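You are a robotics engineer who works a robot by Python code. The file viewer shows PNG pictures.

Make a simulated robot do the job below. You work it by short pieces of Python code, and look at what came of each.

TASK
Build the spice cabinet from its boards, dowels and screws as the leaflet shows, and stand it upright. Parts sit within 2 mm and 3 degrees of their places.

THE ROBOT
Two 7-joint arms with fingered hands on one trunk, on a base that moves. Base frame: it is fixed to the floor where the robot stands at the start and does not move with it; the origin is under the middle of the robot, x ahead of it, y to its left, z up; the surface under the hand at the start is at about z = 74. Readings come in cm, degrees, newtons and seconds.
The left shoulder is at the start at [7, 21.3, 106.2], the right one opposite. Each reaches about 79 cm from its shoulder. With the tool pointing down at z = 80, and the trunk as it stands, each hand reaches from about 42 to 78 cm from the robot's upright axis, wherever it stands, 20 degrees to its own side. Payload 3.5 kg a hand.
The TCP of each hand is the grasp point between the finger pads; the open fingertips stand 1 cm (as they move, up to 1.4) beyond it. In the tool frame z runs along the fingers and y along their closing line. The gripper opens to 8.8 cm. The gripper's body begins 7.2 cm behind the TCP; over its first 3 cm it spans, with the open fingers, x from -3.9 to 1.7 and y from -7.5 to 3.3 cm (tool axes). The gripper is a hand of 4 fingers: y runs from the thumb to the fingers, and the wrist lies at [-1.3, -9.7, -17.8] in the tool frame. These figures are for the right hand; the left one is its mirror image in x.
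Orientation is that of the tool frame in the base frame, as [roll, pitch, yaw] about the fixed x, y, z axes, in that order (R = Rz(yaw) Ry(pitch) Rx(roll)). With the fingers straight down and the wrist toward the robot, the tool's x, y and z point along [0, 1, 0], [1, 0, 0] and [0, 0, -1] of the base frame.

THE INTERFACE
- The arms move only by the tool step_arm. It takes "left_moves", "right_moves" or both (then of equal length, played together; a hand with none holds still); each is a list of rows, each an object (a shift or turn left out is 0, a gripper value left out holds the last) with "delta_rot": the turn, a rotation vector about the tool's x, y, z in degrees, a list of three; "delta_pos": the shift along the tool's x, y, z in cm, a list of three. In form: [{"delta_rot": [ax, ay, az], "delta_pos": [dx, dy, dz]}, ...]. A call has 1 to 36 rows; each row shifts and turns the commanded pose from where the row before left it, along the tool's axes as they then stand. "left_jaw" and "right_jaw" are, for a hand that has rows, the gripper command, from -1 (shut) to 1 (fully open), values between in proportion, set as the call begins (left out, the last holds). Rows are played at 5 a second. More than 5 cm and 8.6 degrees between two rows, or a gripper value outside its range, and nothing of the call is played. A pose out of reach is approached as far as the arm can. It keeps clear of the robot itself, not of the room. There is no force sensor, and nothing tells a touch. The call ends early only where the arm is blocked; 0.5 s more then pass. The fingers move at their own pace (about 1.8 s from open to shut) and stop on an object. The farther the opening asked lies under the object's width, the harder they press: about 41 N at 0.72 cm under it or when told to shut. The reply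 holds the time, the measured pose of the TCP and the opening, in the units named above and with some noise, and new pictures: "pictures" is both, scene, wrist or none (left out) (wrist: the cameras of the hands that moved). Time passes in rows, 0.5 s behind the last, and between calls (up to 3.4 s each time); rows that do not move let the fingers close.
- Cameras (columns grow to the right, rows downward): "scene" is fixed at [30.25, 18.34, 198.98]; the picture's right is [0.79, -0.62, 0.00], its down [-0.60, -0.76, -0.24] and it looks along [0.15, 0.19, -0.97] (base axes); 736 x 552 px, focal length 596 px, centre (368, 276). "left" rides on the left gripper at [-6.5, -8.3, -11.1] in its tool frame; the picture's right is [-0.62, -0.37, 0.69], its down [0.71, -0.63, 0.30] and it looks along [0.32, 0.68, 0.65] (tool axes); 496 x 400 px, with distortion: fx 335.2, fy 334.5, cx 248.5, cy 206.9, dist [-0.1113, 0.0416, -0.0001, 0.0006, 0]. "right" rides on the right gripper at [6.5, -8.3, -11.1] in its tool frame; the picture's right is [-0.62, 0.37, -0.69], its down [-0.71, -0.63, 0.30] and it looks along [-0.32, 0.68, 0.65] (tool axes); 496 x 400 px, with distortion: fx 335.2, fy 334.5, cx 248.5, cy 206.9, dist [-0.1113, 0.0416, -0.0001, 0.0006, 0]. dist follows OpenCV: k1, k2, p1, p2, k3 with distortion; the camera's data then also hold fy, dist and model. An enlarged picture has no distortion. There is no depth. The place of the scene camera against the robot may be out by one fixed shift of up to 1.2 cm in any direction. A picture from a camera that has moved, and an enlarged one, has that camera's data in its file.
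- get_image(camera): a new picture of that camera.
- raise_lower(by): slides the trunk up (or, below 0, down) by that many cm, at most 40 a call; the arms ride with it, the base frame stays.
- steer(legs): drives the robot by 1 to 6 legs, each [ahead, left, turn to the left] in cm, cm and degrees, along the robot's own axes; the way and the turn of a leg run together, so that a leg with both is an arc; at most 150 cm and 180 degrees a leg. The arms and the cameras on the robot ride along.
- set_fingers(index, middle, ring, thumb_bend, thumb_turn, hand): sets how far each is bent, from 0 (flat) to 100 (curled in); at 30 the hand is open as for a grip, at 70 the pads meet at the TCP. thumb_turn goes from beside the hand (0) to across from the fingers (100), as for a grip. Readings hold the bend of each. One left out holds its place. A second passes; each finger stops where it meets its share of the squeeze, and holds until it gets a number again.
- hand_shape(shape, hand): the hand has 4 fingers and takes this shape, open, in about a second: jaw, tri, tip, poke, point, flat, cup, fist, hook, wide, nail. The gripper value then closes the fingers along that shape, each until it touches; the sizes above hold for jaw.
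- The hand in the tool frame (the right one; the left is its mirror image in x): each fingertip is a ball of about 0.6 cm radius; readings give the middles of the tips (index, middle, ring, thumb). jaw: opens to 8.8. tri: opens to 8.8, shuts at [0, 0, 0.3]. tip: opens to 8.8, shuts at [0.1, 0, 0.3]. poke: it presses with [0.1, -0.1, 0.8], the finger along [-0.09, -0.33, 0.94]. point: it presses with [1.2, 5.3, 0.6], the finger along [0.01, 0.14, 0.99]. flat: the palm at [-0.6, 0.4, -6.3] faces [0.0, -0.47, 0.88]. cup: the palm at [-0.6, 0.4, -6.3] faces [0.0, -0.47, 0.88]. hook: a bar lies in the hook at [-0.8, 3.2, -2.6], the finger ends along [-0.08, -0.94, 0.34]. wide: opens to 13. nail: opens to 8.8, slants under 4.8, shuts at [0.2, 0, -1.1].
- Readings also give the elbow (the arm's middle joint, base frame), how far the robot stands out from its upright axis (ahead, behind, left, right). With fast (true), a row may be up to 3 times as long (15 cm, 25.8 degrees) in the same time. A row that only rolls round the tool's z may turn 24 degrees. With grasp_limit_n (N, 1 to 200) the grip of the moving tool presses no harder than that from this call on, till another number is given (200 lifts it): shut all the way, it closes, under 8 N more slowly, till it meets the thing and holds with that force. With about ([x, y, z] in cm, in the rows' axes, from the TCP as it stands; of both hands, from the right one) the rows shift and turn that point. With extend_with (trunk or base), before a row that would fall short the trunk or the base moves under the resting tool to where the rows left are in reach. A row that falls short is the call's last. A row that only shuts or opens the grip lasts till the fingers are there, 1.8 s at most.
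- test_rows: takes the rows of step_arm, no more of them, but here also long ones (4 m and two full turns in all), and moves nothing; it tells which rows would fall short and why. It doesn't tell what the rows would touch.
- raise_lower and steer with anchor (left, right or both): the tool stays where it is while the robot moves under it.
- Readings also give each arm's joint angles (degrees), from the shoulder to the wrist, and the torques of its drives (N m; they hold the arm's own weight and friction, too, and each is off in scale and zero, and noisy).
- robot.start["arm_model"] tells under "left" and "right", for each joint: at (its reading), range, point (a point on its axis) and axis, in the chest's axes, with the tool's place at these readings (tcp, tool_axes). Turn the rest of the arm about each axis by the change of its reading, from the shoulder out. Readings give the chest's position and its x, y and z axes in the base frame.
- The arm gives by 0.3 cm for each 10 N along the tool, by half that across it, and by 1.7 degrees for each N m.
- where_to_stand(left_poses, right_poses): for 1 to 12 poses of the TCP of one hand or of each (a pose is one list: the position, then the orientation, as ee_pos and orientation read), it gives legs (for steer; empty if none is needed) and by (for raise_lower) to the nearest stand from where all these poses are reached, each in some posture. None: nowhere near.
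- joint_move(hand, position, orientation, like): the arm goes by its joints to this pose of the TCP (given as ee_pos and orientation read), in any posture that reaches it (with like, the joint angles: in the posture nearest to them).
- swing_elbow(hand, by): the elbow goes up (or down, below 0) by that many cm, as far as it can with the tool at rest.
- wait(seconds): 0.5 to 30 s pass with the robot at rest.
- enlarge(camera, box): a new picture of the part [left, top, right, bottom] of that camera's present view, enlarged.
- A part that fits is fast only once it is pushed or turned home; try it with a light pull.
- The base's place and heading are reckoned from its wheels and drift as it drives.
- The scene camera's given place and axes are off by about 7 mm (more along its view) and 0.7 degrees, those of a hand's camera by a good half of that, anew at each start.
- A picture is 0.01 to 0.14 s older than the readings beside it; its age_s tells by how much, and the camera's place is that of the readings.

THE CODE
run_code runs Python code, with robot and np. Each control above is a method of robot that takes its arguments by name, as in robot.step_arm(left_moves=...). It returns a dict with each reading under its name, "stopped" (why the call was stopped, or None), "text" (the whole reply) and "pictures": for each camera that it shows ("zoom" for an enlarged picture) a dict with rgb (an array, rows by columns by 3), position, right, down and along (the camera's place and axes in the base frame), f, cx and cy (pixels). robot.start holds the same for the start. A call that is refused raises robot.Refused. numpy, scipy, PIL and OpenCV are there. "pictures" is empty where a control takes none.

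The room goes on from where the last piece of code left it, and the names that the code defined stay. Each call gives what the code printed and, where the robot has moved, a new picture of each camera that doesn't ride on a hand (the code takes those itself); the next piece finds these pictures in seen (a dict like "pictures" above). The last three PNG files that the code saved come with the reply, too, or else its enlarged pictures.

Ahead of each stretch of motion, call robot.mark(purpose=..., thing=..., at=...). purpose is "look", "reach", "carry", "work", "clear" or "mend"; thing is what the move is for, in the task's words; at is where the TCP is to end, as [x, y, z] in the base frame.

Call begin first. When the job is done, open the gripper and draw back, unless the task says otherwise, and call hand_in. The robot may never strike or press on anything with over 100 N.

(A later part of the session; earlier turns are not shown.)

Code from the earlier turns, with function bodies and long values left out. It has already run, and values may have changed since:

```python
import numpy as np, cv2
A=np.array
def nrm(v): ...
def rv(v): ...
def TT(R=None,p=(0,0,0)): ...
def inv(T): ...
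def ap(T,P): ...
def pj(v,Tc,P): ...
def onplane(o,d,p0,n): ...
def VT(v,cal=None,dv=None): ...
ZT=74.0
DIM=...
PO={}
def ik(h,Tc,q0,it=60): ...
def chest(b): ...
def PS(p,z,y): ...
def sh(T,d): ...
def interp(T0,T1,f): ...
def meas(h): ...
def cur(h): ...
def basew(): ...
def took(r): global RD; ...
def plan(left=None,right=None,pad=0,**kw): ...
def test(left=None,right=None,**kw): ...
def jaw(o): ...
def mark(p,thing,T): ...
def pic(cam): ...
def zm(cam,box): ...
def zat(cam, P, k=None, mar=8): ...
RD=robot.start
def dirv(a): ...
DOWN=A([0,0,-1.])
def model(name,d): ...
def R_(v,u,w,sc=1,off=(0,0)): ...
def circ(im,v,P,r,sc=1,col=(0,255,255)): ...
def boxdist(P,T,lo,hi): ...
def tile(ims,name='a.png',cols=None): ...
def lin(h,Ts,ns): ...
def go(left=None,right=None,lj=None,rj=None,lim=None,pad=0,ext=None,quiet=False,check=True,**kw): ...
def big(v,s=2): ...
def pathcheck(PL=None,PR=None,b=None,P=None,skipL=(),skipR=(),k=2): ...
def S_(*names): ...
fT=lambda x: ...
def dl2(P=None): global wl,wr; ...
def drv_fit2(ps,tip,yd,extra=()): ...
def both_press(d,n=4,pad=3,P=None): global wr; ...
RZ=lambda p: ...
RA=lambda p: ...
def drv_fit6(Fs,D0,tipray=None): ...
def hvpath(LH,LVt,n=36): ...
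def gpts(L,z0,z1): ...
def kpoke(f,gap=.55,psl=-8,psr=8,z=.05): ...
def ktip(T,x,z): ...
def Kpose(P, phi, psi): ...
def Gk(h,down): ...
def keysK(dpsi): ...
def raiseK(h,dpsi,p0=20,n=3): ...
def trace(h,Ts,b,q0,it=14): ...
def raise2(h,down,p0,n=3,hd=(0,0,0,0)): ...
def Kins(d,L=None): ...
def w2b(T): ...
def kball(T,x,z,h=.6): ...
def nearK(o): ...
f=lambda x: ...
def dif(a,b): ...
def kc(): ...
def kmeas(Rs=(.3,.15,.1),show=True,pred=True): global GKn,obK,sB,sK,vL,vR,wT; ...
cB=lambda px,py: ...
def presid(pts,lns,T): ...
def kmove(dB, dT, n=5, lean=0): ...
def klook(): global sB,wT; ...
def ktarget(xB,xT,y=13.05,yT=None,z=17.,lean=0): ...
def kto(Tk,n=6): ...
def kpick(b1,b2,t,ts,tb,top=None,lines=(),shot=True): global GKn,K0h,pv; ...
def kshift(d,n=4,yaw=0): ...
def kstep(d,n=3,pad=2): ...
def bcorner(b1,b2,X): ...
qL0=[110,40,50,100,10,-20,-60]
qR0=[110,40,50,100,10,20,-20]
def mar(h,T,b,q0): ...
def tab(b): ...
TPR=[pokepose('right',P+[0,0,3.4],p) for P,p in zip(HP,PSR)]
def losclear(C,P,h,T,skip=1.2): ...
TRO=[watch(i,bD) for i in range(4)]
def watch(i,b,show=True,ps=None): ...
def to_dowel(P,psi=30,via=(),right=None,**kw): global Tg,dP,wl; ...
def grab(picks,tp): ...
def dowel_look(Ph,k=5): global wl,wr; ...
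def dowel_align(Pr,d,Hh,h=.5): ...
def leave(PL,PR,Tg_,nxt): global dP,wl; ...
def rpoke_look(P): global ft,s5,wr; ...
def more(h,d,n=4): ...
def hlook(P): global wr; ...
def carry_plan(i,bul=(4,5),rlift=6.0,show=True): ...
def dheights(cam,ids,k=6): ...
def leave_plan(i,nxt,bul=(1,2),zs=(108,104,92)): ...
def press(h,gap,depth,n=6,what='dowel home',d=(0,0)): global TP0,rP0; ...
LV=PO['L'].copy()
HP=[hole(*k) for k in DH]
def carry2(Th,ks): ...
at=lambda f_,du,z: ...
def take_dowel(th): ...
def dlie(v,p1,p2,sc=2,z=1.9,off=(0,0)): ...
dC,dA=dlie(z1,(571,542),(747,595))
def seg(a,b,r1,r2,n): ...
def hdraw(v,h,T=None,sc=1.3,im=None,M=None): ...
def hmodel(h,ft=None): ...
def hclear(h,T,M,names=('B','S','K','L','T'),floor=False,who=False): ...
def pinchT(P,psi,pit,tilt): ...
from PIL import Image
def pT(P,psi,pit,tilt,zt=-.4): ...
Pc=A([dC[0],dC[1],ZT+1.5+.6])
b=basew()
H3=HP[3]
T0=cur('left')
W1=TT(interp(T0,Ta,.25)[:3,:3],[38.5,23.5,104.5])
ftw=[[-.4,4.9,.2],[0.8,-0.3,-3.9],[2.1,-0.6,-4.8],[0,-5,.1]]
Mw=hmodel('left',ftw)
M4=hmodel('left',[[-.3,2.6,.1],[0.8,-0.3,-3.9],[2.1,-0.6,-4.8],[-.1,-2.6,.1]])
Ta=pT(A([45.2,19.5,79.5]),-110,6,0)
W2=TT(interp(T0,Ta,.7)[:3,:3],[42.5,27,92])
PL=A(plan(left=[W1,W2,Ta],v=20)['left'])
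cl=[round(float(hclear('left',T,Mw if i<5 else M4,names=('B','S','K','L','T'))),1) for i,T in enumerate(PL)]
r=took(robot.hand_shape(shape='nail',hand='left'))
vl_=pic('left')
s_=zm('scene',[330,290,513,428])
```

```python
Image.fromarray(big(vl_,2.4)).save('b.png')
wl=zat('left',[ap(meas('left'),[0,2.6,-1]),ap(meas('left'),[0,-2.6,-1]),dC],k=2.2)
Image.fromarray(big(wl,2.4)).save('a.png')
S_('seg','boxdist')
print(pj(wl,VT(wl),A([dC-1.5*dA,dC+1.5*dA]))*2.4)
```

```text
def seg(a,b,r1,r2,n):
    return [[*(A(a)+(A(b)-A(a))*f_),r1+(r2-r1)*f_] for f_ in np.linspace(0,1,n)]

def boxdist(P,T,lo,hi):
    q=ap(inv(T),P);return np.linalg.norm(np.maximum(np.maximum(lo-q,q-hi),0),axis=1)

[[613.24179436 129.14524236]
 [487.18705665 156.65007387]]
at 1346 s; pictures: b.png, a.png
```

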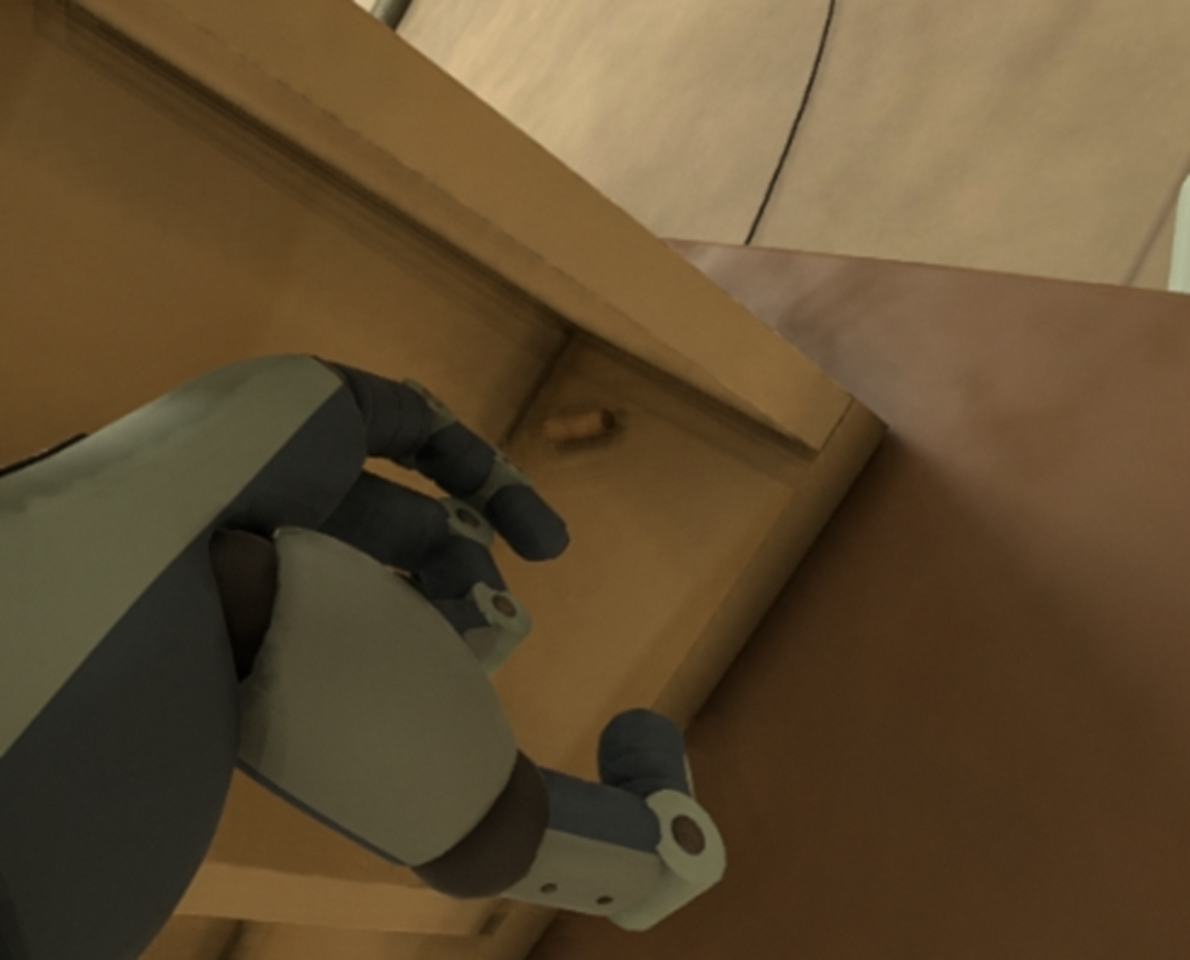

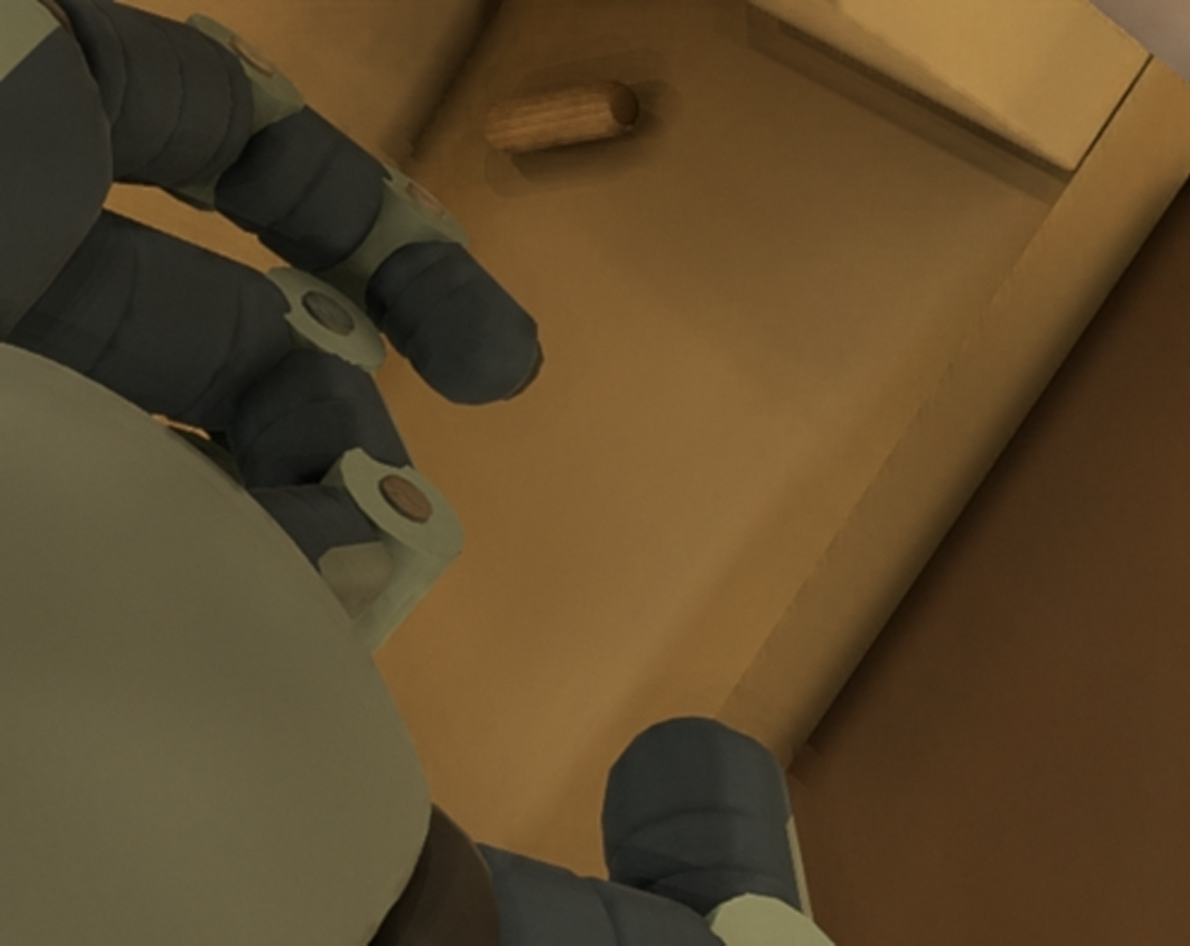

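```python
dC2,dA2=dlie(wl,(618,104),(497,124),2.4)
def hmodelN(h='left',o=2.0):
    s_=1 if h=='right' else -1
    P=[[-1.3,-9.7,-17.8,3.8],[-1.3,-7.3,-14.9,3.3]]
    ax=nrm([0,.62,.78]);e2=np.cross(ax,[1,0,0])
    for a in np.arange(0,360,45): P.append([*(A([-1.3,-5.2,-12.1])+2.5*(np.cos(np.radians(a))*A([1,0,0])+np.sin(np.radians(a))*e2)),1.4])
    P+=seg([6.7,-8.7,-11.6],[7.1,-9.5,-12.3],1.9,1.9,2)+seg([1.5,-6,-13],[6.5,-9.2,-12.6],1.0,1.0,4)
    for x in(.1,-2.3): P+=seg([x,-3.3,-9.8],[x,1.6,-5.3],1.7,1.6,4)
    for x in(.2,-2.4): P+=seg([x,-1.2,-10.2],[x,2.1,-6.6],1.3,1.4,3)
    y=o/2+.56
    P+=seg([.5,2.4,-5.6],[.4,y*.45+2.2,-3.7],1.0,.85,3)+seg([.4,y*.45+2.2,-3.7],[.25,y+.8,-2.0],.85,.7,3)+[[.13,y,-1.05,.6]]
    for x,t in((-.9,[-.77,-.26,-3.9]),(-2.5,[-2.1,-.6,-4.6])):
        P+=seg([x,2.2,-5.4],[x,1.9,-3.6],1,.9,2)+seg([x,1.9,-3.6],[x,.5,-2.8],.9,.75,2)+[[*t,.6]]
    P+=seg([.3,-3,-8],[.1,-y-1.2,-4.2],1.7,1.2,3)+seg([.1,-y-1.2,-4.2],[0,-y-1.4,-1.6],1.0,.75,3)+[[-.1,-y,-1.25,.6]]
    P=A(P);P[:,0]*=s_;return P
M=hmodelN('left',4.04);im=big(vl_,2.4).copy();Tm=meas('left')
for p in M:
    try: circ(im,vl_,ap(Tm,p[:3]),p[3],2.4)
    except Exception: pass
Image.fromarray(im).save('a.png')
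s_=zm('scene',[330,290,513,428]);Image.fromarray(hdraw(s_,'left',sc=1.5,M=M)).save('b.png')
def pN(P,psi,pit=0,tilt=0): return PS(P,DOWN,dirv(psi))@TT(rv([-pit,0,0])@rv([0,tilt,0]))@TT(None,[0,0,1.15])
def hcl(T,M):
    c=ap(T,M[:,:3]);o=[]
    for n in 'BSK':
        m=model(n,DIM);d=boxdist(c,PO[n],m['lo'],m['hi'])-M[:,3];o.append((round(float(d.min()),1),n,int(d.argmin())))
    return min(o)
M2=hmodelN('left',2.4)
for tilt in (-10,-5,0,5,10):
    print(tilt,' '.join('%d:%.1f%s%d'%(p,*hcl(pN(A([*dC[:2],ZT+2.1]),p,2,tilt),M2)) for p in range(-135,-99,5)))
print(np.c_[np.arange(len(M2)),M2].round(1)[[0,1,10,11,30,31,32,33,34,35,36,-7,-6,-5,-4,-3,-2,-1]])
```

```text
ends [1.9  7.73 3.33] [ 1.9  10.35  4.69] len 2.95 centre [41.78  8.93 75.88] axis -69
-10 -135:-2.9S0 -130:-2.4S0 -125:-1.9S0 -120:-1.2S0 -115:-0.5S0 -110:-0.6B10 -105:-0.9B10 -100:-1.2B10
-5 -135:-1.8S0 -130:-1.3S0 -125:-0.6S0 -120:-0.2K29 -115:-0.1B10 -110:-0.5B10 -105:-0.8B10 -100:-1.0B14
0 -135:-0.7S0 -130:-0.2K29 -125:-0.1K29 -120:0.0K29 -115:0.1B10 -110:-0.2B10 -105:-0.6B14 -100:-0.9B14
5 -135:-0.2B32 -130:-0.1B26 -125:0.0B26 -120:0.1B26 -115:0.2B14 -110:-0.3B13 -105:-1.0B13 -100:-1.0B13
10 -135:-0.6B26 -130:-0.5B26 -125:-0.4B26 -120:-0.3B26 -115:-0.5B13 -110:-1.0B13 -105:-1.0B13 -100:-1.2B0
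[[  0.    1.3  -9.7 -17.8   3.8]
 [  1.    1.3  -7.3 -14.9   3.3]
 [ 10.   -6.7  -8.7 -11.6   1.9]
 [ 11.   -7.1  -9.5 -12.3   1.9]
 [ 30.   -0.5   2.4  -5.6   1. ]
 [ 31.   -0.4   2.7  -4.6   0.9]
 [ 32.   -0.4   3.   -3.7   0.8]
 [ 33.   -0.4   3.   -3.7   0.8]
 [ 34.   -0.3   2.8  -2.8   0.8]
 [ 35.   -0.2   2.6  -2.    0.7]
 [ 36.   -0.1   1.8  -1.    0.6]
 [ 47.   -0.3  -3.   -8.    1.7]
 [ 48.   -0.2  -3.   -6.1   1.4]
 [ 49.   -0.1  -3.   -4.2   1.2]
 [ 50.   -0.1  -3.   -4.2   1. ]
 [ 51.   -0.   -3.1  -2.9   0.9]
 [ 52.   -0.   -3.2  -1.6   0.8]
 [ 53.    0.1  -1.8  -1.2   0.6]]
at 1346 s; pictures: a.png, b.png
```

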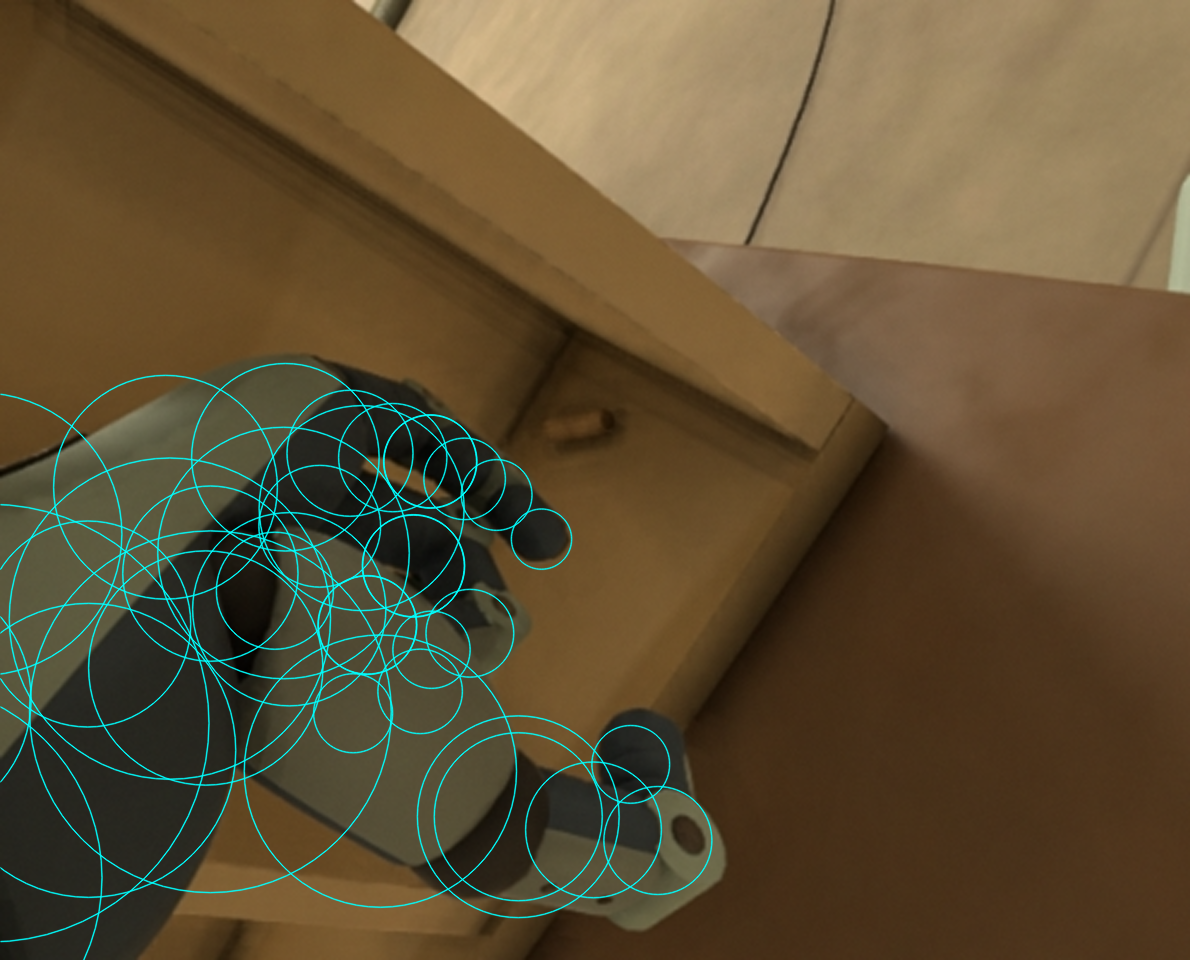

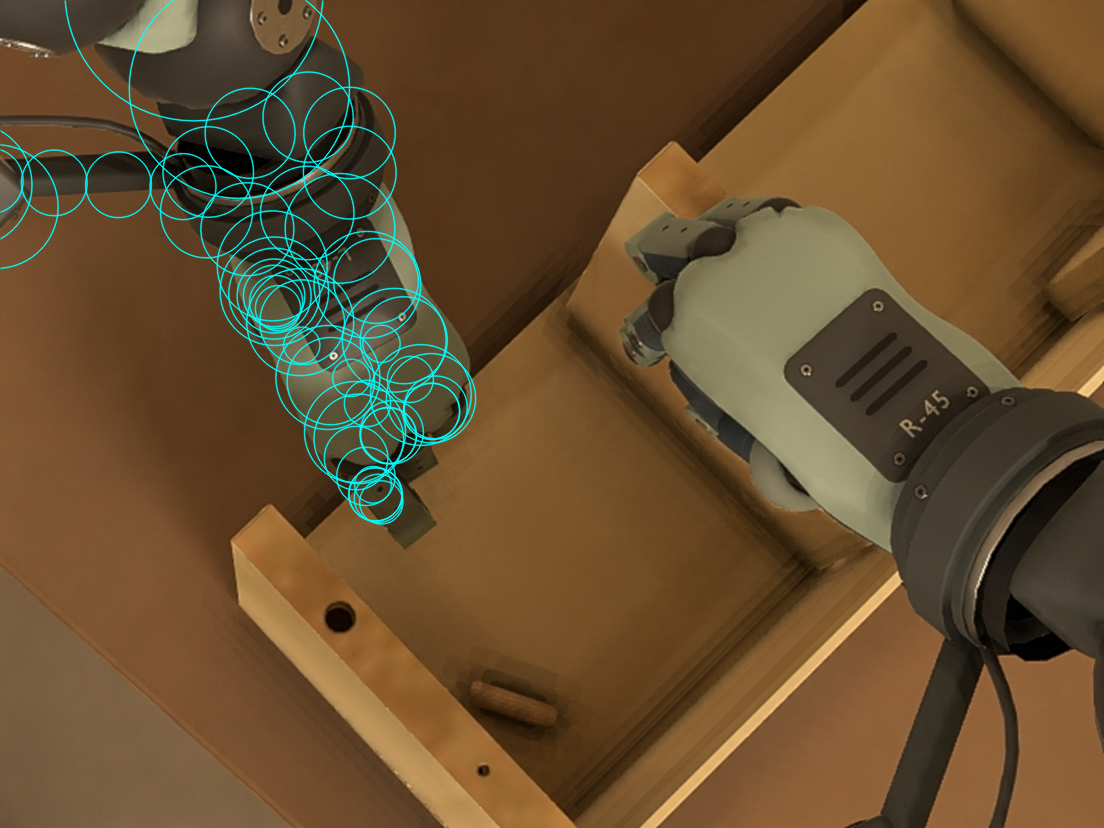

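```python
for nm,(v_,p,sc,z) in dict(front=(wl,(1073,172),2.4,1.5),frontout=(wl,(1151,55),2.4,1.5),back=(vl_,(571,331),2.4,1.5),low=(vl_,(886,429),2.4,0)).items():
    print(nm,ap(inv(LV),onplane(*R_(v_,*p,sc),[0,0,ZT+z],[0,0,1])).round(2))
def cabp(Y,Z,X): return ap(LV,[X,Y,Z])
def hmodelO(h='left'):
    M=hmodelN(h,2.0);s_=1 if h=='right' else -1
    P=[list(p*[s_,1,1,1]) for p in M[:30]]+[list(p*[s_,1,1,1]) for p in M[37:47]]
    P+=seg([.5,2.4,-5.6],[.4,4.2,-3.2],1.0,.85,3)+seg([.4,4.2,-3.2],[.25,4.8,-1.4],.85,.7,3)+[[.1,4.83,.18,.6]]
    P+=seg([.3,-3,-8],[.1,-4.4,-4.2],1.7,1.2,3)+seg([.1,-4.4,-4.2],[0,-4.9,-1.4],1.0,.75,3)+[[0,-4.73,.27,.6]]
    P=A(P);P[:,0]*=s_;return P
MO=hmodelO();tipO=A([-.1,4.83,.18])
def rakeT(Y,Z,h,psi,pit=-3): 
    R_0=(PS([0,0,0],DOWN,dirv(psi))@TT(rv([-pit,0,0])))[:3,:3];return TT(R_0,cabp(Y,Z,1.5+.6+h)-R_0@tipO)
for Y,Z in((10.5,3.3),(10,4.5),(9.3,5.3),(7,5)):
    print(Y,Z,' '.join('%d:%.1f%s%d'%(p,*hcl(rakeT(Y,Z,.1,p),MO)) for p in range(-135,-99,5)))
print(ap(rakeT(10.5,3.3,.1,-115),[[0,-4.73,.27],tipO])[:,2]-ZT-1.5-.6)
```

```text
front [1.5  0.18 1.14]
frontout [ 1.5   0.18 -0.31]
back [ 1.5  13.21  1.5 ]
low [ 0.    0.17 -0.21]
10.5 3.3 -135:-1.7S0 -130:-0.8S0 -125:0.2S0 -120:0.9B42 -115:0.8B42 -110:0.8B42 -105:0.2B13 -100:-0.1B13
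10 4.5 -135:-2.9S0 -130:-1.8S0 -125:-0.7S0 -120:0.5S0 -115:1.7S0 -110:2.0B42 -105:1.3B13 -100:0.6B13
9.3 5.3 -135:-3.0S0 -130:-1.9S0 -125:-0.8S0 -120:0.3S0 -115:1.5S0 -110:2.2S6 -105:2.4B13 -100:1.6B13
7 5 -135:-1.1S1 -130:-0.1S1 -125:0.6S6 -120:1.2S6 -115:2.0S6 -110:2.5B42 -105:2.4B19 -100:2.1B19
[0.51045508 0.1       ]
at 1346 s; pictures: none, as the robot has not moved
```

```python
Wa=rakeT(7.5,4.6,2.2,-111,0);Wb=rakeT(10.6,3.35,1.5,-113);Wc=rakeT(10.62,3.33,.15,-113)
PL=A(plan(left=[Wa,Wb,(Wc,3)],v=8,sm=.3)['left']);print(len(PL),[hcl(T,MO)[0] for T in PL]);pathcheck(PL=PL)
mark('mend','rake the fallen dowel forward',Wc)
r0_=RD
go(left=[Wa,Wb,(Wc,3)],v=8,sm=.3,lj=1,pad=1)
def look_d(P,k=4):
    global wl,s_
    wl=zat('left',P,k=k);s_=zm('scene',[360,350,483,442])
    tile([big(wl,2),big(s_,1.4)],'a.png');print(RD['left_fingertips'],RD['left_opening'],'tips cab',ap(inv(LV)@meas('left'),A(RD['left_fingertips'])[[0,3]]).round(2).tolist())
look_d([cabp(10.5,3.5,2),cabp(7,4,2)])
```

```text
9 [2.8, 2.5, 2.3, 1.9, 1.4, 1.0, 0.8, 0.8, 0.8]
margin L [48, 40, 34, 33, 33]
margin R [40, 40, 40, 40, 40]
world L [2, 2, 1, 0, 0]
world R [2, 2, 2, 2, 2]
pair [7, 4, 2, 2, 3]
left t 1348 p [42.79 12.   76.53] dp [-0.12  0.17 -0.14] dr [ 0.15 -0.17  0.1 ] open 8.15 q [97, 19, 56, 84, 28, -28, -116] elb [ 36.  40. 112.]
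picture scaled by 0.9852
[[-0.03, 4.93, 0.23], [0.77, -0.26, -3.89], [2.1, -0.61, -4.57], [-0.02, -4.96, 0.09]] 8.15 tips cab [[2.04, 10.57, 3.24], [2.73, 1.14, 6.13]]
at 1349 s; pictures: scene, a.png
```

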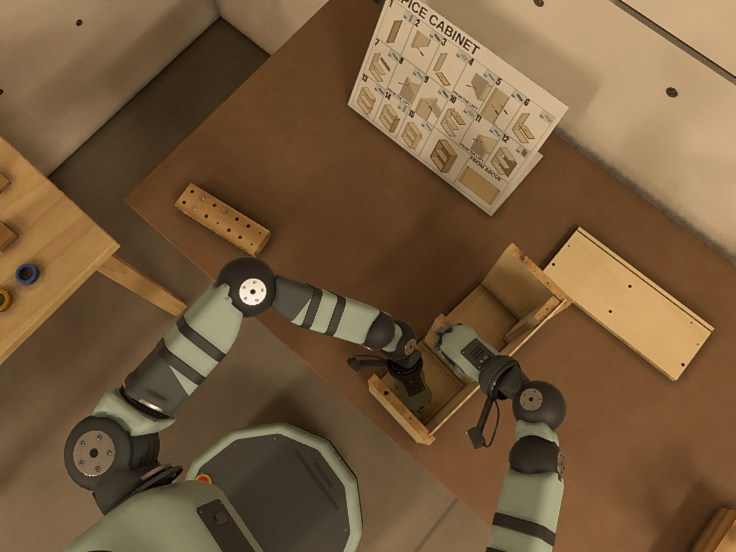

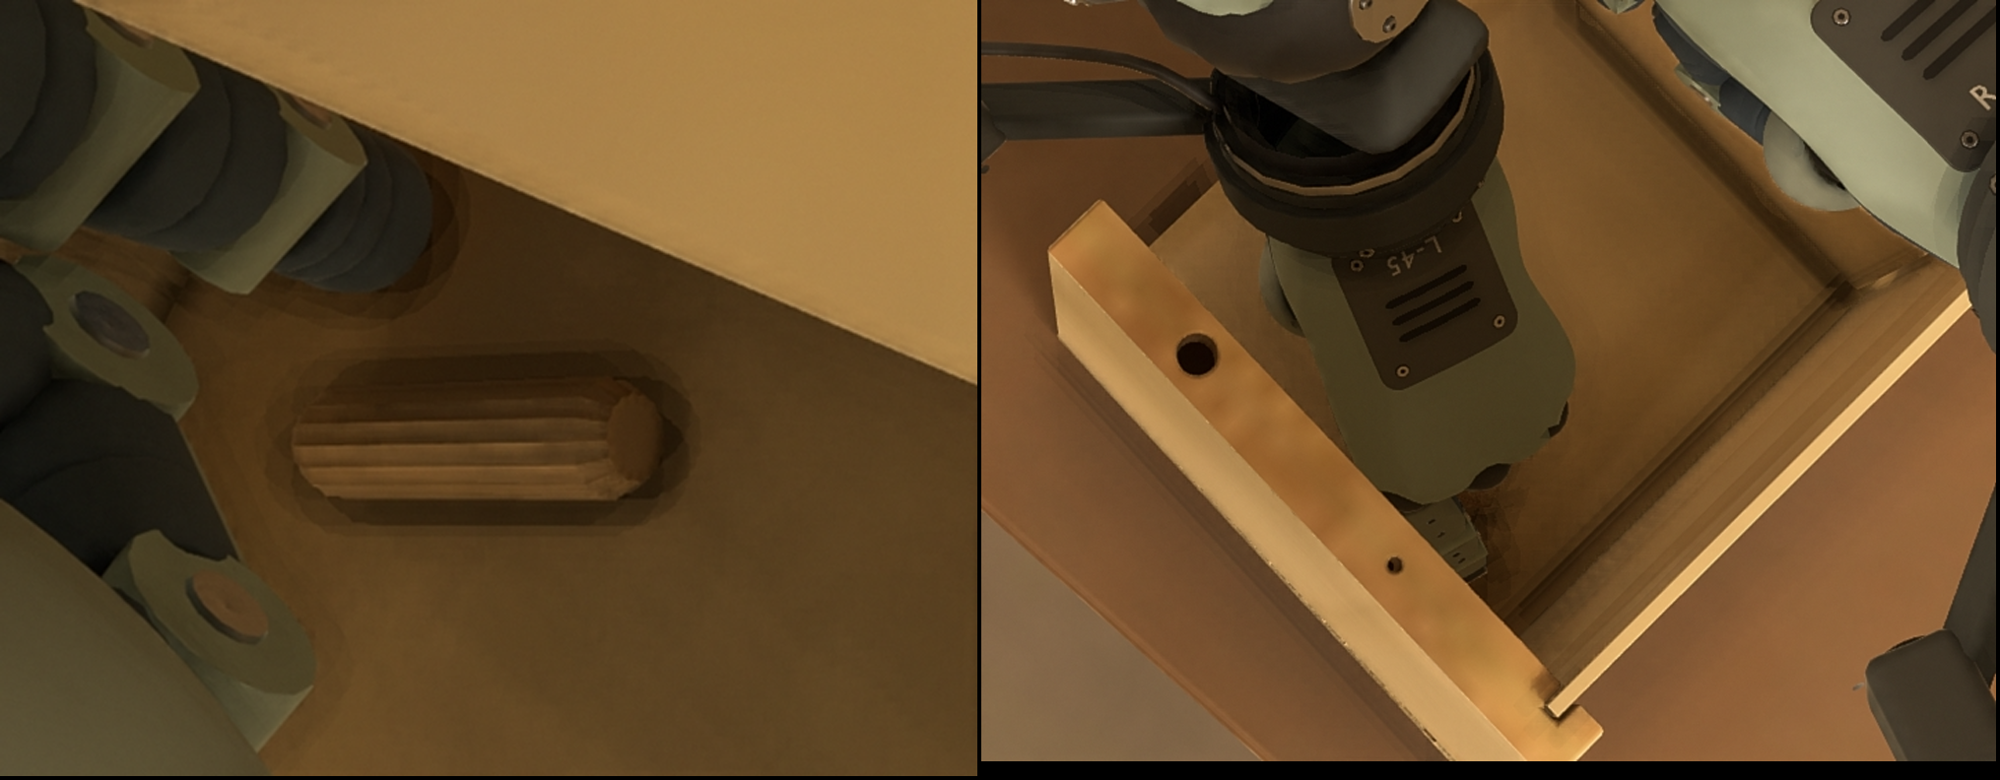

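```python
k_=.9852
dC2,dA2=dlie(wl,(634/k_,437/k_),(319/k_,443/k_),2)
c=ap(inv(LV),dC2)[1:];a=(inv(LV)[:3,:3]@dA2)[1:];th0=np.degrees(np.arctan2(a[1],a[0]));print(c,th0)
cor=c-.7*a
Ws=[]
for th in np.linspace(th0,78,6):
    a_=A([np.cos(np.radians(th)),np.sin(np.radians(th))]);n_=A([a_[1],-a_[0]]);p=cor+1.6*a_+.98*n_;print(p.round(2),end=' ')
    Ws.append(rakeT(p[0],p[1],.27,-113))
print([hcl(T,MO)[0] for T in Ws])
go(left=lin('left',Ws,[2,2,2,2,2,2]),pad=1)
look_d([cabp(10,5,2),cabp(6,4,2)])
```

```text
ends [1.9  7.53 3.37] [ 1.9  10.17  4.81] len 3.01 centre [41.88  9.11 75.88] axis -67
[8.84988385 4.09134706] 28.512567689536812
[10.11  3.66] [10.1   3.98] [10.03  4.3 ] [9.91 4.6 ] [9.74 4.88] [9.53 5.12] [1.2, 1.5, 1.8, 2.1, 2.0, 1.9]
left t 1355 p [44.68 12.68 76.7 ] dp [-0.13 -0.05 -0.09] dr [ 0.09 -0.04  0.2 ] open 8.15 q [97, 18, 54, 79, 28, -32, -118] elb [ 36.  40. 112.]
picture scaled by 0.9852
[[-0.03, 4.93, 0.23], [0.77, -0.26, -3.89], [2.1, -0.61, -4.57], [-0.02, -4.96, 0.09]] 8.15 tips cab [[2.22, 9.7, 5.05], [2.89, 0.26, 7.93]]
at 1355 s; pictures: scene, a.png
```

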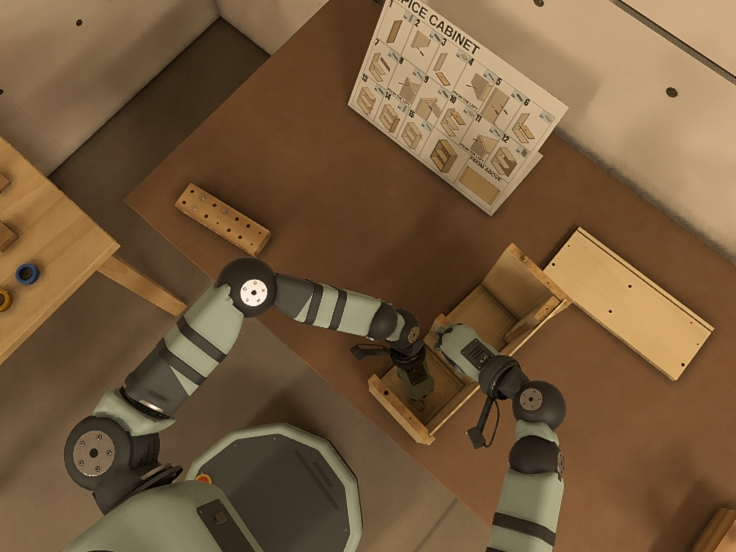

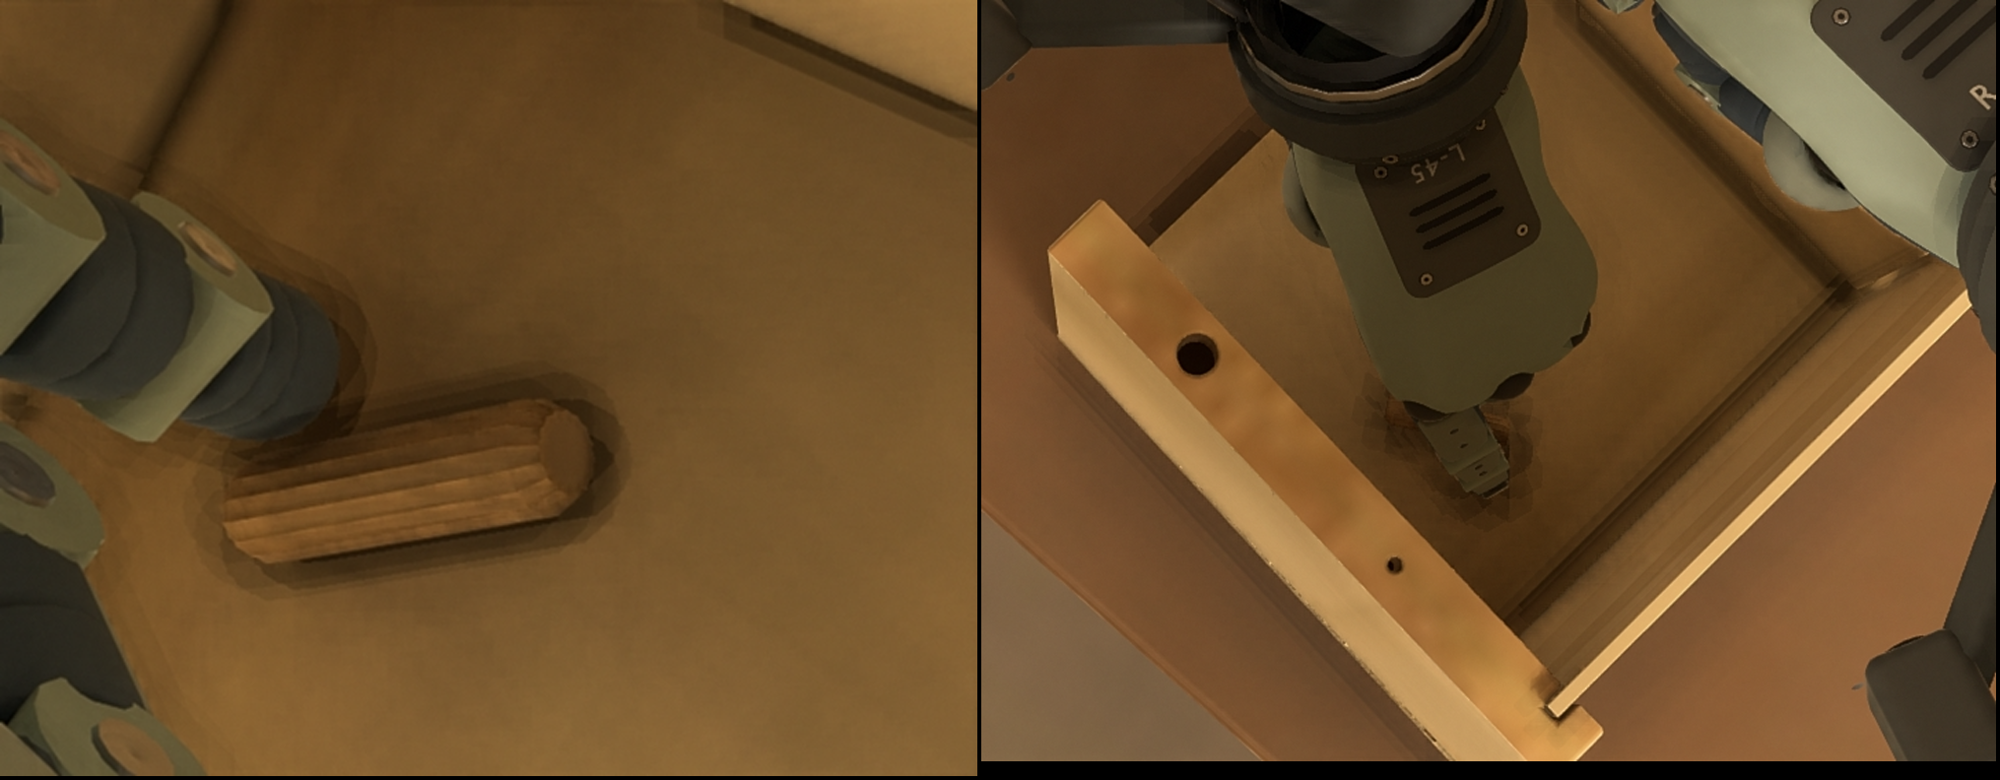

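```python
def dstate(p1,p2,k=.9852):
    global dC2,dA2,dc,da,dth
    dC2,dA2=dlie(wl,A(p1)/k,A(p2)/k,2)
    dc=ap(inv(LV),dC2)[1:];da=(inv(LV)[:3,:3]@dA2)[1:];dth=np.degrees(np.arctan2(da[1],da[0]));t=ap(inv(LV)@meas('left'),RD['left_fingertips'][0])[1:]-dc
    print('centre',dc.round(2),'th %.0f'%dth,'ball along %.2f across %.2f'%(t@da,t@[da[1],-da[0]]))
dstate((565,450),(248,517))
M2=hmodelN('left',2.4);M2[32:35,1]+=.7
for Y,Z in((8,5.3),(7,6),(6,6.5),(5,7),(4,7),(3,7),(6,5),(5,5),(4,5)):
    print(Y,Z,' '.join('%d:%.1f%s%d'%(p,*max(hcl(pN(cabp(Y-.2,Z+.3,2.1),p,2,t),M2) for t in(0,5,10))) for p in range(-140,-99,5)))
```

```text
ends [1.9  7.05 4.29] [1.9  9.51 6.02] len 3.01 centre [43.    9.57 75.88] axis -61
centre [8.28 5.16] th 35 ball along 1.10 across 0.90
8 5.3 -140:-0.2S0 -135:0.3B32 -130:0.5B32 -125:1.0B32 -120:1.2B32 -115:1.0K32 -110:0.9B10 -105:0.3B10 -100:-0.1B10
7 6 -140:-0.3S0 -135:0.6S0 -130:1.2B32 -125:1.5B32 -120:1.8S0 -115:2.0K32 -110:1.9B10 -105:1.3B10 -100:0.8B10
6 6.5 -140:0.1S0 -135:0.9S0 -130:1.7B32 -125:2.0B32 -120:2.1B26 -115:2.3S6 -110:2.7S6 -105:2.2S6 -100:1.8B10
5 7 -140:0.4S1 -135:0.9S7 -130:1.4S7 -125:2.0S7 -120:2.3S6 -115:2.7B26 -110:2.8B26 -105:2.7S6 -100:2.7B13
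4 7 -140:0.7S7 -135:1.2S7 -130:1.7S6 -125:2.0S6 -120:2.5S6 -115:2.7B26 -110:2.8B26 -105:3.0S6 -100:3.1B2
3 7 -140:1.1S6 -135:1.5S6 -130:1.9S6 -125:2.4S6 -120:2.6B26 -115:2.7B26 -110:2.9S6 -105:3.4B26 -100:3.4B3
6 5 -140:-0.2B32 -135:0.2B32 -130:0.4B32 -125:0.8B32 -120:1.1B32 -115:1.4B32 -110:1.7B32 -105:1.8B13 -100:1.2B13
5 5 -140:-0.0B32 -135:0.2B32 -130:0.6B32 -125:0.8B32 -120:1.1B32 -115:1.4B32 -110:1.7B32 -105:1.9B19 -100:1.7B2
4 5 -140:-0.0B32 -135:0.4B32 -130:0.6B32 -125:0.8B32 -120:1.1B32 -115:1.4B32 -110:1.7B32 -105:1.9B19 -100:2.0B19
at 1355 s; pictures: none, as the robot has not moved
```

```python
Ws=[rakeT(*p,.27,-113) for p in((9.0,5.65),(8.3,6.2),(7.5,6.6))]
print([hcl(T,MO) for T in Ws])
go(left=lin('left',Ws,[2,2,3]),pad=1)
look_d([cabp(8,7,2),cabp(4.5,5,2)])
```

```text
[(1.5, 'S', 6), (0.9, 'S', 6), (0.7, 'S', 6)]
left t 1359 p [46.37 14.63 76.88] dp [-0.12  0.04  0.09] dr [ 0.09 -0.04  0.2 ] open 8.14 q [98, 19, 53, 77, 27, -35, -120] elb [ 36.  41. 112.]
picture scaled by 0.9852
[[-0.03, 4.93, 0.23], [0.77, -0.26, -3.89], [2.1, -0.61, -4.57], [-0.02, -4.96, 0.09]] 8.14 tips cab [[2.4, 7.59, 6.53], [3.07, -1.85, 9.41]]
at 1360 s; pictures: scene, a.png
```

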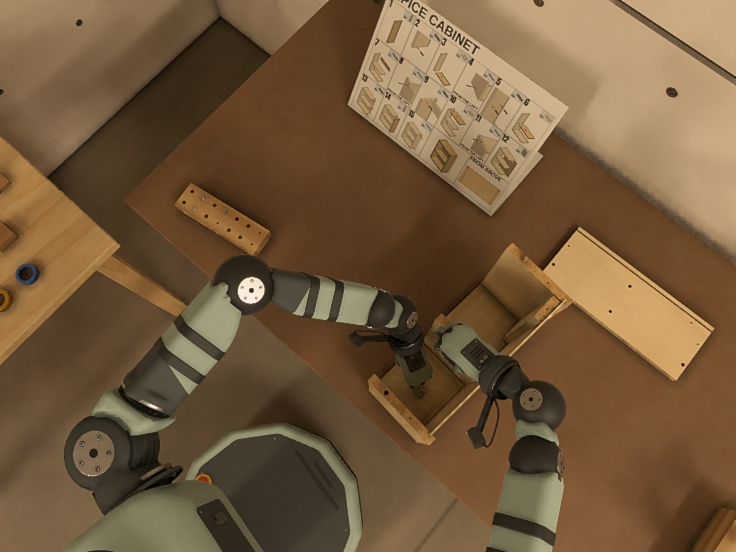

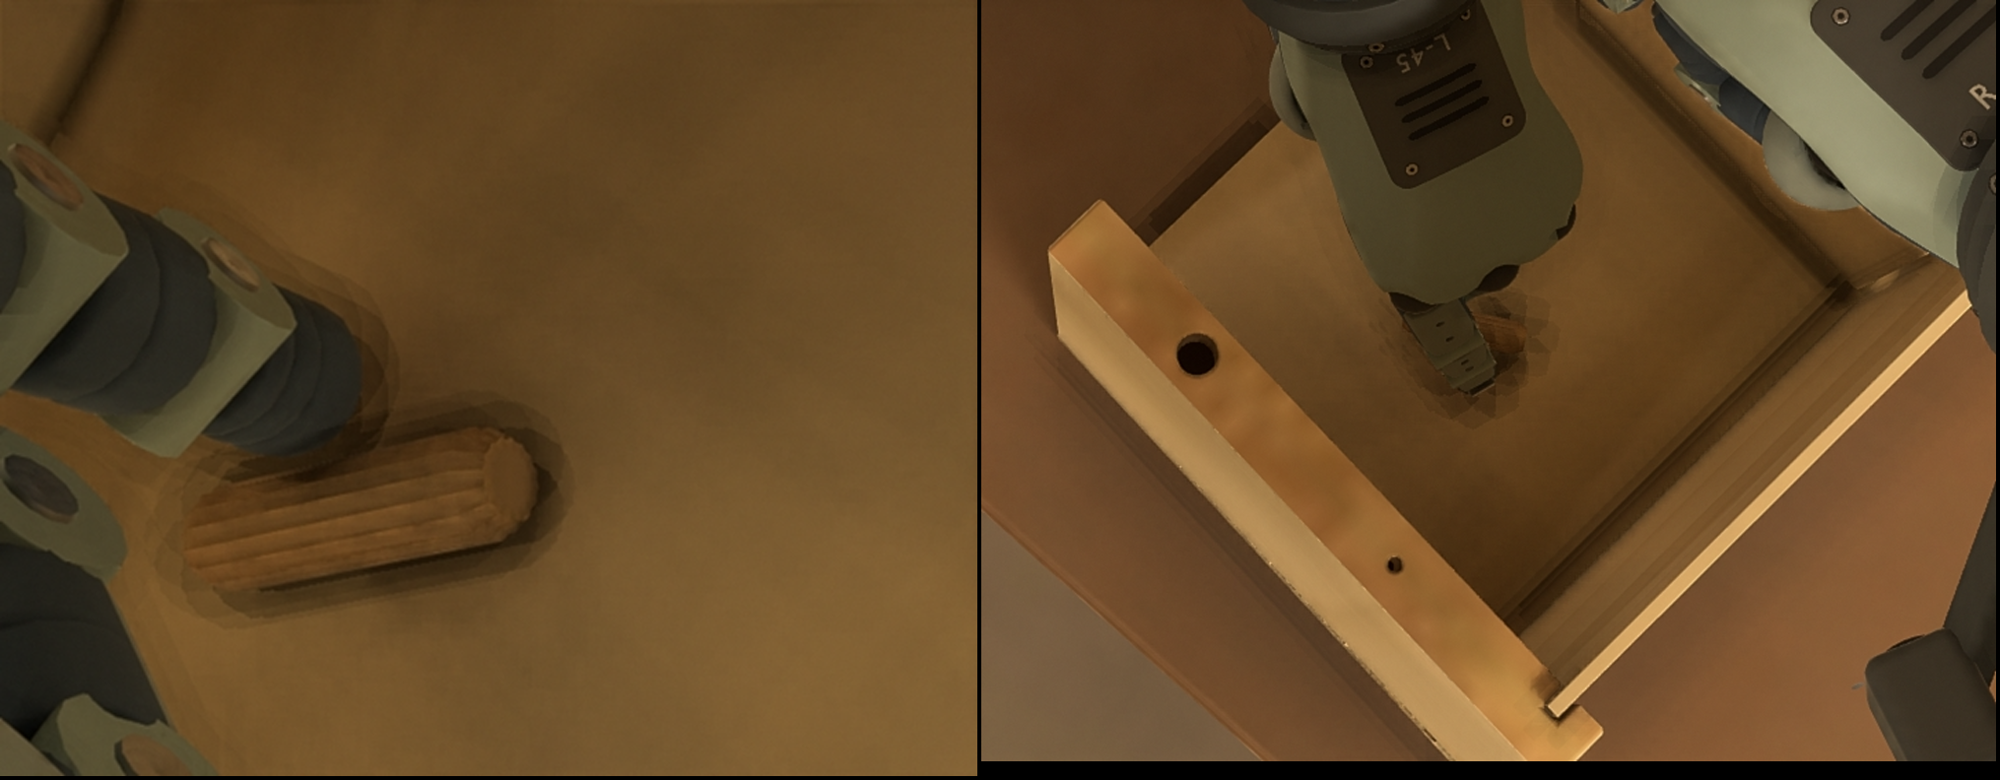

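```python
dstate((507,480),(207,541))
Pg=dC2-.35*dA2
for t in(0,5,10,15):
    print(t,' '.join('%d:%.1f%s%d'%(p,*hcl(sh(pN(A([*Pg[:2],ZT+2.1]),p,2,t),.33*LV[:3,2]-.2*LV[:3,1]),M2)) for p in range(-150,-119,5)))
def insT(zh,tilt=0,h=2.2):
    z_=dirv(zh);x_=A([0,0,-1.]);R_0=np.column_stack([x_,np.cross(z_,x_),z_])@rv([0,tilt,0]);return TT(R_0,H3+[0,0,h])@TT(None,[0,0,1.0])
print(insT(-6,10).round(2))
for bb in ([-4.5,19.1,-11,127],[-12,19,-11,120],[-12,19,-11,127],[-18,20,-11,118],[-18,20,-11,125],[-12,12,-11,125],[-10,10,0,125],[-15,10,0,120]):
    o=[]
    for zh in(10,-6,-25,-45):
        q,e,m,P_=ik('left',inv(chest(A(bb,float)))@insT(zh,8),[100,30,55,100,20,-20,-120],80);o.append('%d: m%.0f %s'%(zh,m-10*e,np.round(q).astype(int).tolist() if zh==-25 else ''))
    print(bb,o,'R watch %.0f press %.0f'%(mar('right',TRO[3],A(bb,float),qR0),mar('right',TPR[3],A(bb,float),qR0)))
```

```text
ends [1.9  5.73 6.38] [1.9  8.19 8.09] len 3.00 centre [45.2  10.67 75.88] axis -61
centre [6.96 7.23] th 35 ball along 0.11 across 0.94
0 -150:-3.8S0 -145:-3.8S0 -140:-3.3S0 -135:-2.6S0 -130:-1.9S0 -125:-1.0S0 -120:-0.2S0
5 -150:-3.6S0 -145:-3.0S0 -140:-2.2S0 -135:-1.4S0 -130:-0.5S0 -125:0.3S0 -120:1.2S0
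10 -150:-2.4S0 -145:-1.6S0 -140:-0.8S0 -135:0.0S0 -130:0.9S0 -125:1.7S1 -120:2.2S7
15 -150:-1.1S0 -145:-0.2S0 -140:0.6S0 -135:1.5S0 -130:2.0S7 -125:2.1B26 -120:2.2B26
[[-1.7000e-01  1.0000e-01  9.8000e-01  4.0090e+01]
 [ 2.0000e-02  9.9000e-01 -1.0000e-01  1.4670e+01]
 [-9.8000e-01  0.0000e+00 -1.7000e-01  1.0251e+02]
 [ 0.0000e+00  0.0000e+00  0.0000e+00  1.0000e+00]]
[-4.5, 19.1, -11, 127] ['10: m-315 ', '-6: m-274 ', '-25: m9 [-10, -14, 127, 108, -74, -3, -121]', '-45: m17 '] R watch 35 press 40
[-12, 19, -11, 120] ['10: m-337 ', '-6: m-254 ', '-25: m7 [7, -16, 132, 109, -77, 11, -131]', '-45: m14 '] R watch 8 press 34
[-12, 19, -11, 127] ['10: m-366 ', '-6: m-289 ', '-25: m9 [5, -11, 131, 98, -75, 9, -115]', '-45: m16 '] R watch -3 press 32
[-18, 20, -11, 118] ['10: m-497 ', '-6: m-282 ', '-25: m5 [21, -15, 135, 98, -79, 20, -126]', '-45: m14 '] R watch -46 press 21
[-18, 20, -11, 125] ['10: m-439 ', '-6: m-307 ', '-25: m7 [18, -10, 131, 88, -77, 18, -110]', '-45: m17 '] R watch -50 press 18
[-12, 12, -11, 125] ['10: m-238 ', '-6: m-195 ', '-25: m9 [2, -1, 134, 114, -75, 16, -120]', '-45: m15 '] R watch -7 press 25
[-10, 10, 0, 125] ['10: m-297 ', '-6: m-252 ', '-25: m13 [3, -2, 126, 112, -71, 17, -118]', '-45: m20 '] R watch 35 press 40
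[-15, 10, 0, 120] ['10: m-310 ', '-6: m-239 ', '-25: m10 [15, -5, 129, 109, -74, 27, -122]', '-45: m21 '] R watch 21 press 36
at 1360 s; pictures: none, as the robot has not moved
```

```python
def insT(zh,s=1,tilt=0,h=1.15):
    # s=+1: tool +x end down; tilt = tilt used at the pick
    z_=dirv(zh);x_=A([0,0,-1.])*s;R_0=np.column_stack([x_,np.cross(z_,x_),z_])@rv([0,tilt,0]);return TT(R_0,H3+[0,0,h])@TT(None,[0,0,1.0])
M1=hmodelN('left',.8);M1[32:35,1]+=.7
for s in(1,-1):
  for t in (0,10):
    print(s,t,' '.join('%d:%.1f%s%d'%(zh,*hcl(insT(zh,s,t),M1)) for zh in range(30,-131,-15)))
rng=np.random.default_rng(0);RG=A(robot.start['arm_model']['left']['range'])
def bestik(T,bb,n=10,q7=None):
    best=(-99,None)
    for i in range(n):
        q0=A([100,30,55,100,0,0,0.])+rng.normal(0,1,7)*[25,20,35,15,30,40,70]
        if q7 is not None: q0[6]=q7
        q,e,m,_=ik('left',inv(chest(A(bb,float)))@T,np.clip(q0,RG[:,0]+5,RG[:,1]-5),60)
        if q7 is not None and abs(q[6]-q7)>80: continue
        if m-10*e>best[0]: best=(m-10*e,np.round(q).astype(int).tolist())
    return best
for bb in([-4.5,19.1,-11,110],[-4.5,19.1,-11,120],[-4.5,19.1,-11,127]):
    for zh in(-50,-70,-90): print('opt2',bb,zh,bestik(insT(zh,-1,10),bb,8,-140),bestik(insT(zh,-1,10),bb,5,130))
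for bb in([-10,0,0,125],[-10,-10,10,125],[-12,-10,0,122],[-8,-15,15,122],[-5,-20,0,122]):
    for zh in(-6,-20): print('opt1',bb,zh,bestik(insT(zh,1,10),bb,8))
```

```text
1 0 30:0.2B49 15:0.3B51 0:0.3B45 -15:0.2B45 -30:-0.1B45 -45:-0.8B43 -60:-0.9B43 -75:-0.8B43 -90:-0.8B45 -105:-0.7B45 -120:-0.4B46
1 10 30:0.5B53 15:0.5B53 0:0.5B53 -15:0.5B40 -30:0.2B40 -45:-0.5B43 -60:-0.9B43 -75:-0.9B43 -90:-0.8B45 -105:-0.7B45 -120:-0.2B46
-1 0 30:-0.1B32 15:0.0B34 0:0.2B35 -15:0.3B35 -30:0.2B51 -45:-0.1B49 -60:-0.1B49 -75:-0.1B49 -90:0.2B19 -105:-0.1B19 -120:-0.1B19
-1 10 30:-0.6B32 15:-0.3B32 0:0.0B35 -15:0.2B35 -30:-0.1B51 -45:-0.6B49 -60:-0.6B49 -75:-0.6B49 -90:-0.2B19 -105:-0.6B19 -120:-0.6B19
opt2 [-4.5, 19.1, -11, 110] -50 (np.float64(-73.71827227276279), [120, 24, 1, 124, -82, -7, -170]) (np.float64(16.44477322642027), [53, 64, 109, 128, -4, -17, 154])
opt2 [-4.5, 19.1, -11, 110] -70 (np.float64(-9.511185578014675), [115, 28, 10, 105, -82, -29, -170]) (np.float64(17.20368633530635), [53, 56, 119, 112, 13, -45, 155])
opt2 [-4.5, 19.1, -11, 110] -90 (np.float64(12.414486624531392), [95, 37, 46, 86, -72, -62, -155]) (np.float64(27.69603906479242), [62, 45, 119, 93, 39, -69, 140])
opt2 [-4.5, 19.1, -11, 120] -50 (-99, None) (np.float64(27.094207615586615), [42, 59, 104, 117, -8, -26, 141])
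opt2 [-4.5, 19.1, -11, 120] -70 (np.float64(-33.719577029855984), [95, 27, 15, 92, -82, -32, -170]) (np.float64(32.039077289601984), [47, 52, 111, 102, 13, -51, 140])
opt2 [-4.5, 19.1, -11, 120] -90 (np.float64(9.004670461655182), [77, 32, 52, 72, -75, -69, -159]) (np.float64(39.91571913106972), [61, 40, 106, 81, 44, -74, 120])
opt2 [-4.5, 19.1, -11, 127] -50 (-99, None) (np.float64(37.98394902673203), [36, 53, 103, 106, -9, -33, 134])
opt2 [-4.5, 19.1, -11, 127] -70 (np.float64(-32.37622538087308), [79, 26, 22, 77, -82, -36, -170]) (np.float64(40.49037435043487), [44, 47, 107, 91, 14, -56, 130])
opt2 [-4.5, 19.1, -11, 127] -90 (np.float64(8.023578804555582), [58, 27, 70, 55, -76, -84, -155]) (np.float64(34.17961877379228), [62, 34, 93, 67, 46, -81, 106])
opt1 [-10, 0, 0, 125] -6 (np.float64(6.892050993584101), [0, -6, 138, 112, -77, 11, -123])
opt1 [-10, 0, 0, 125] -20 (np.float64(10.198297704891104), [2, 12, 131, 120, -74, 25, -114])
opt1 [-10, -10, 10, 125] -6 (np.float64(8.756798822649799), [9, 10, 133, 111, -75, 27, -111])
opt1 [-10, -10, 10, 125] -20 (np.float64(19.123137574253903), [104, 17, 22, 120, -1, 96, 58])
opt1 [-12, -10, 0, 122] -6 (np.float64(6.281138103212736), [94, 43, 45, 124, 0, 109, 36])
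opt1 [-12, -10, 0, 122] -20 (np.float64(16.294445123035246), [111, 32, 19, 128, 6, 97, 61])
opt1 [-8, -15, 15, 122] -6 (np.float64(14.349689869525116), [98, 31, 40, 122, 0, 101, 39])
opt1 [-8, -15, 15, 122] -20 (np.float64(20.384292133809055), [112, 16, 21, 124, 21, 91, 79])
opt1 [-5, -20, 0, 122] -6 (np.float64(8.028126897513712), [116, 40, 5, 136, 4, 106, 66])
opt1 [-5, -20, 0, 122] -20 (np.float64(9.539120611300797), [152, 127, -14, 134, -51, 34, -71])
at 1360 s; pictures: none, as the robot has not moved
```

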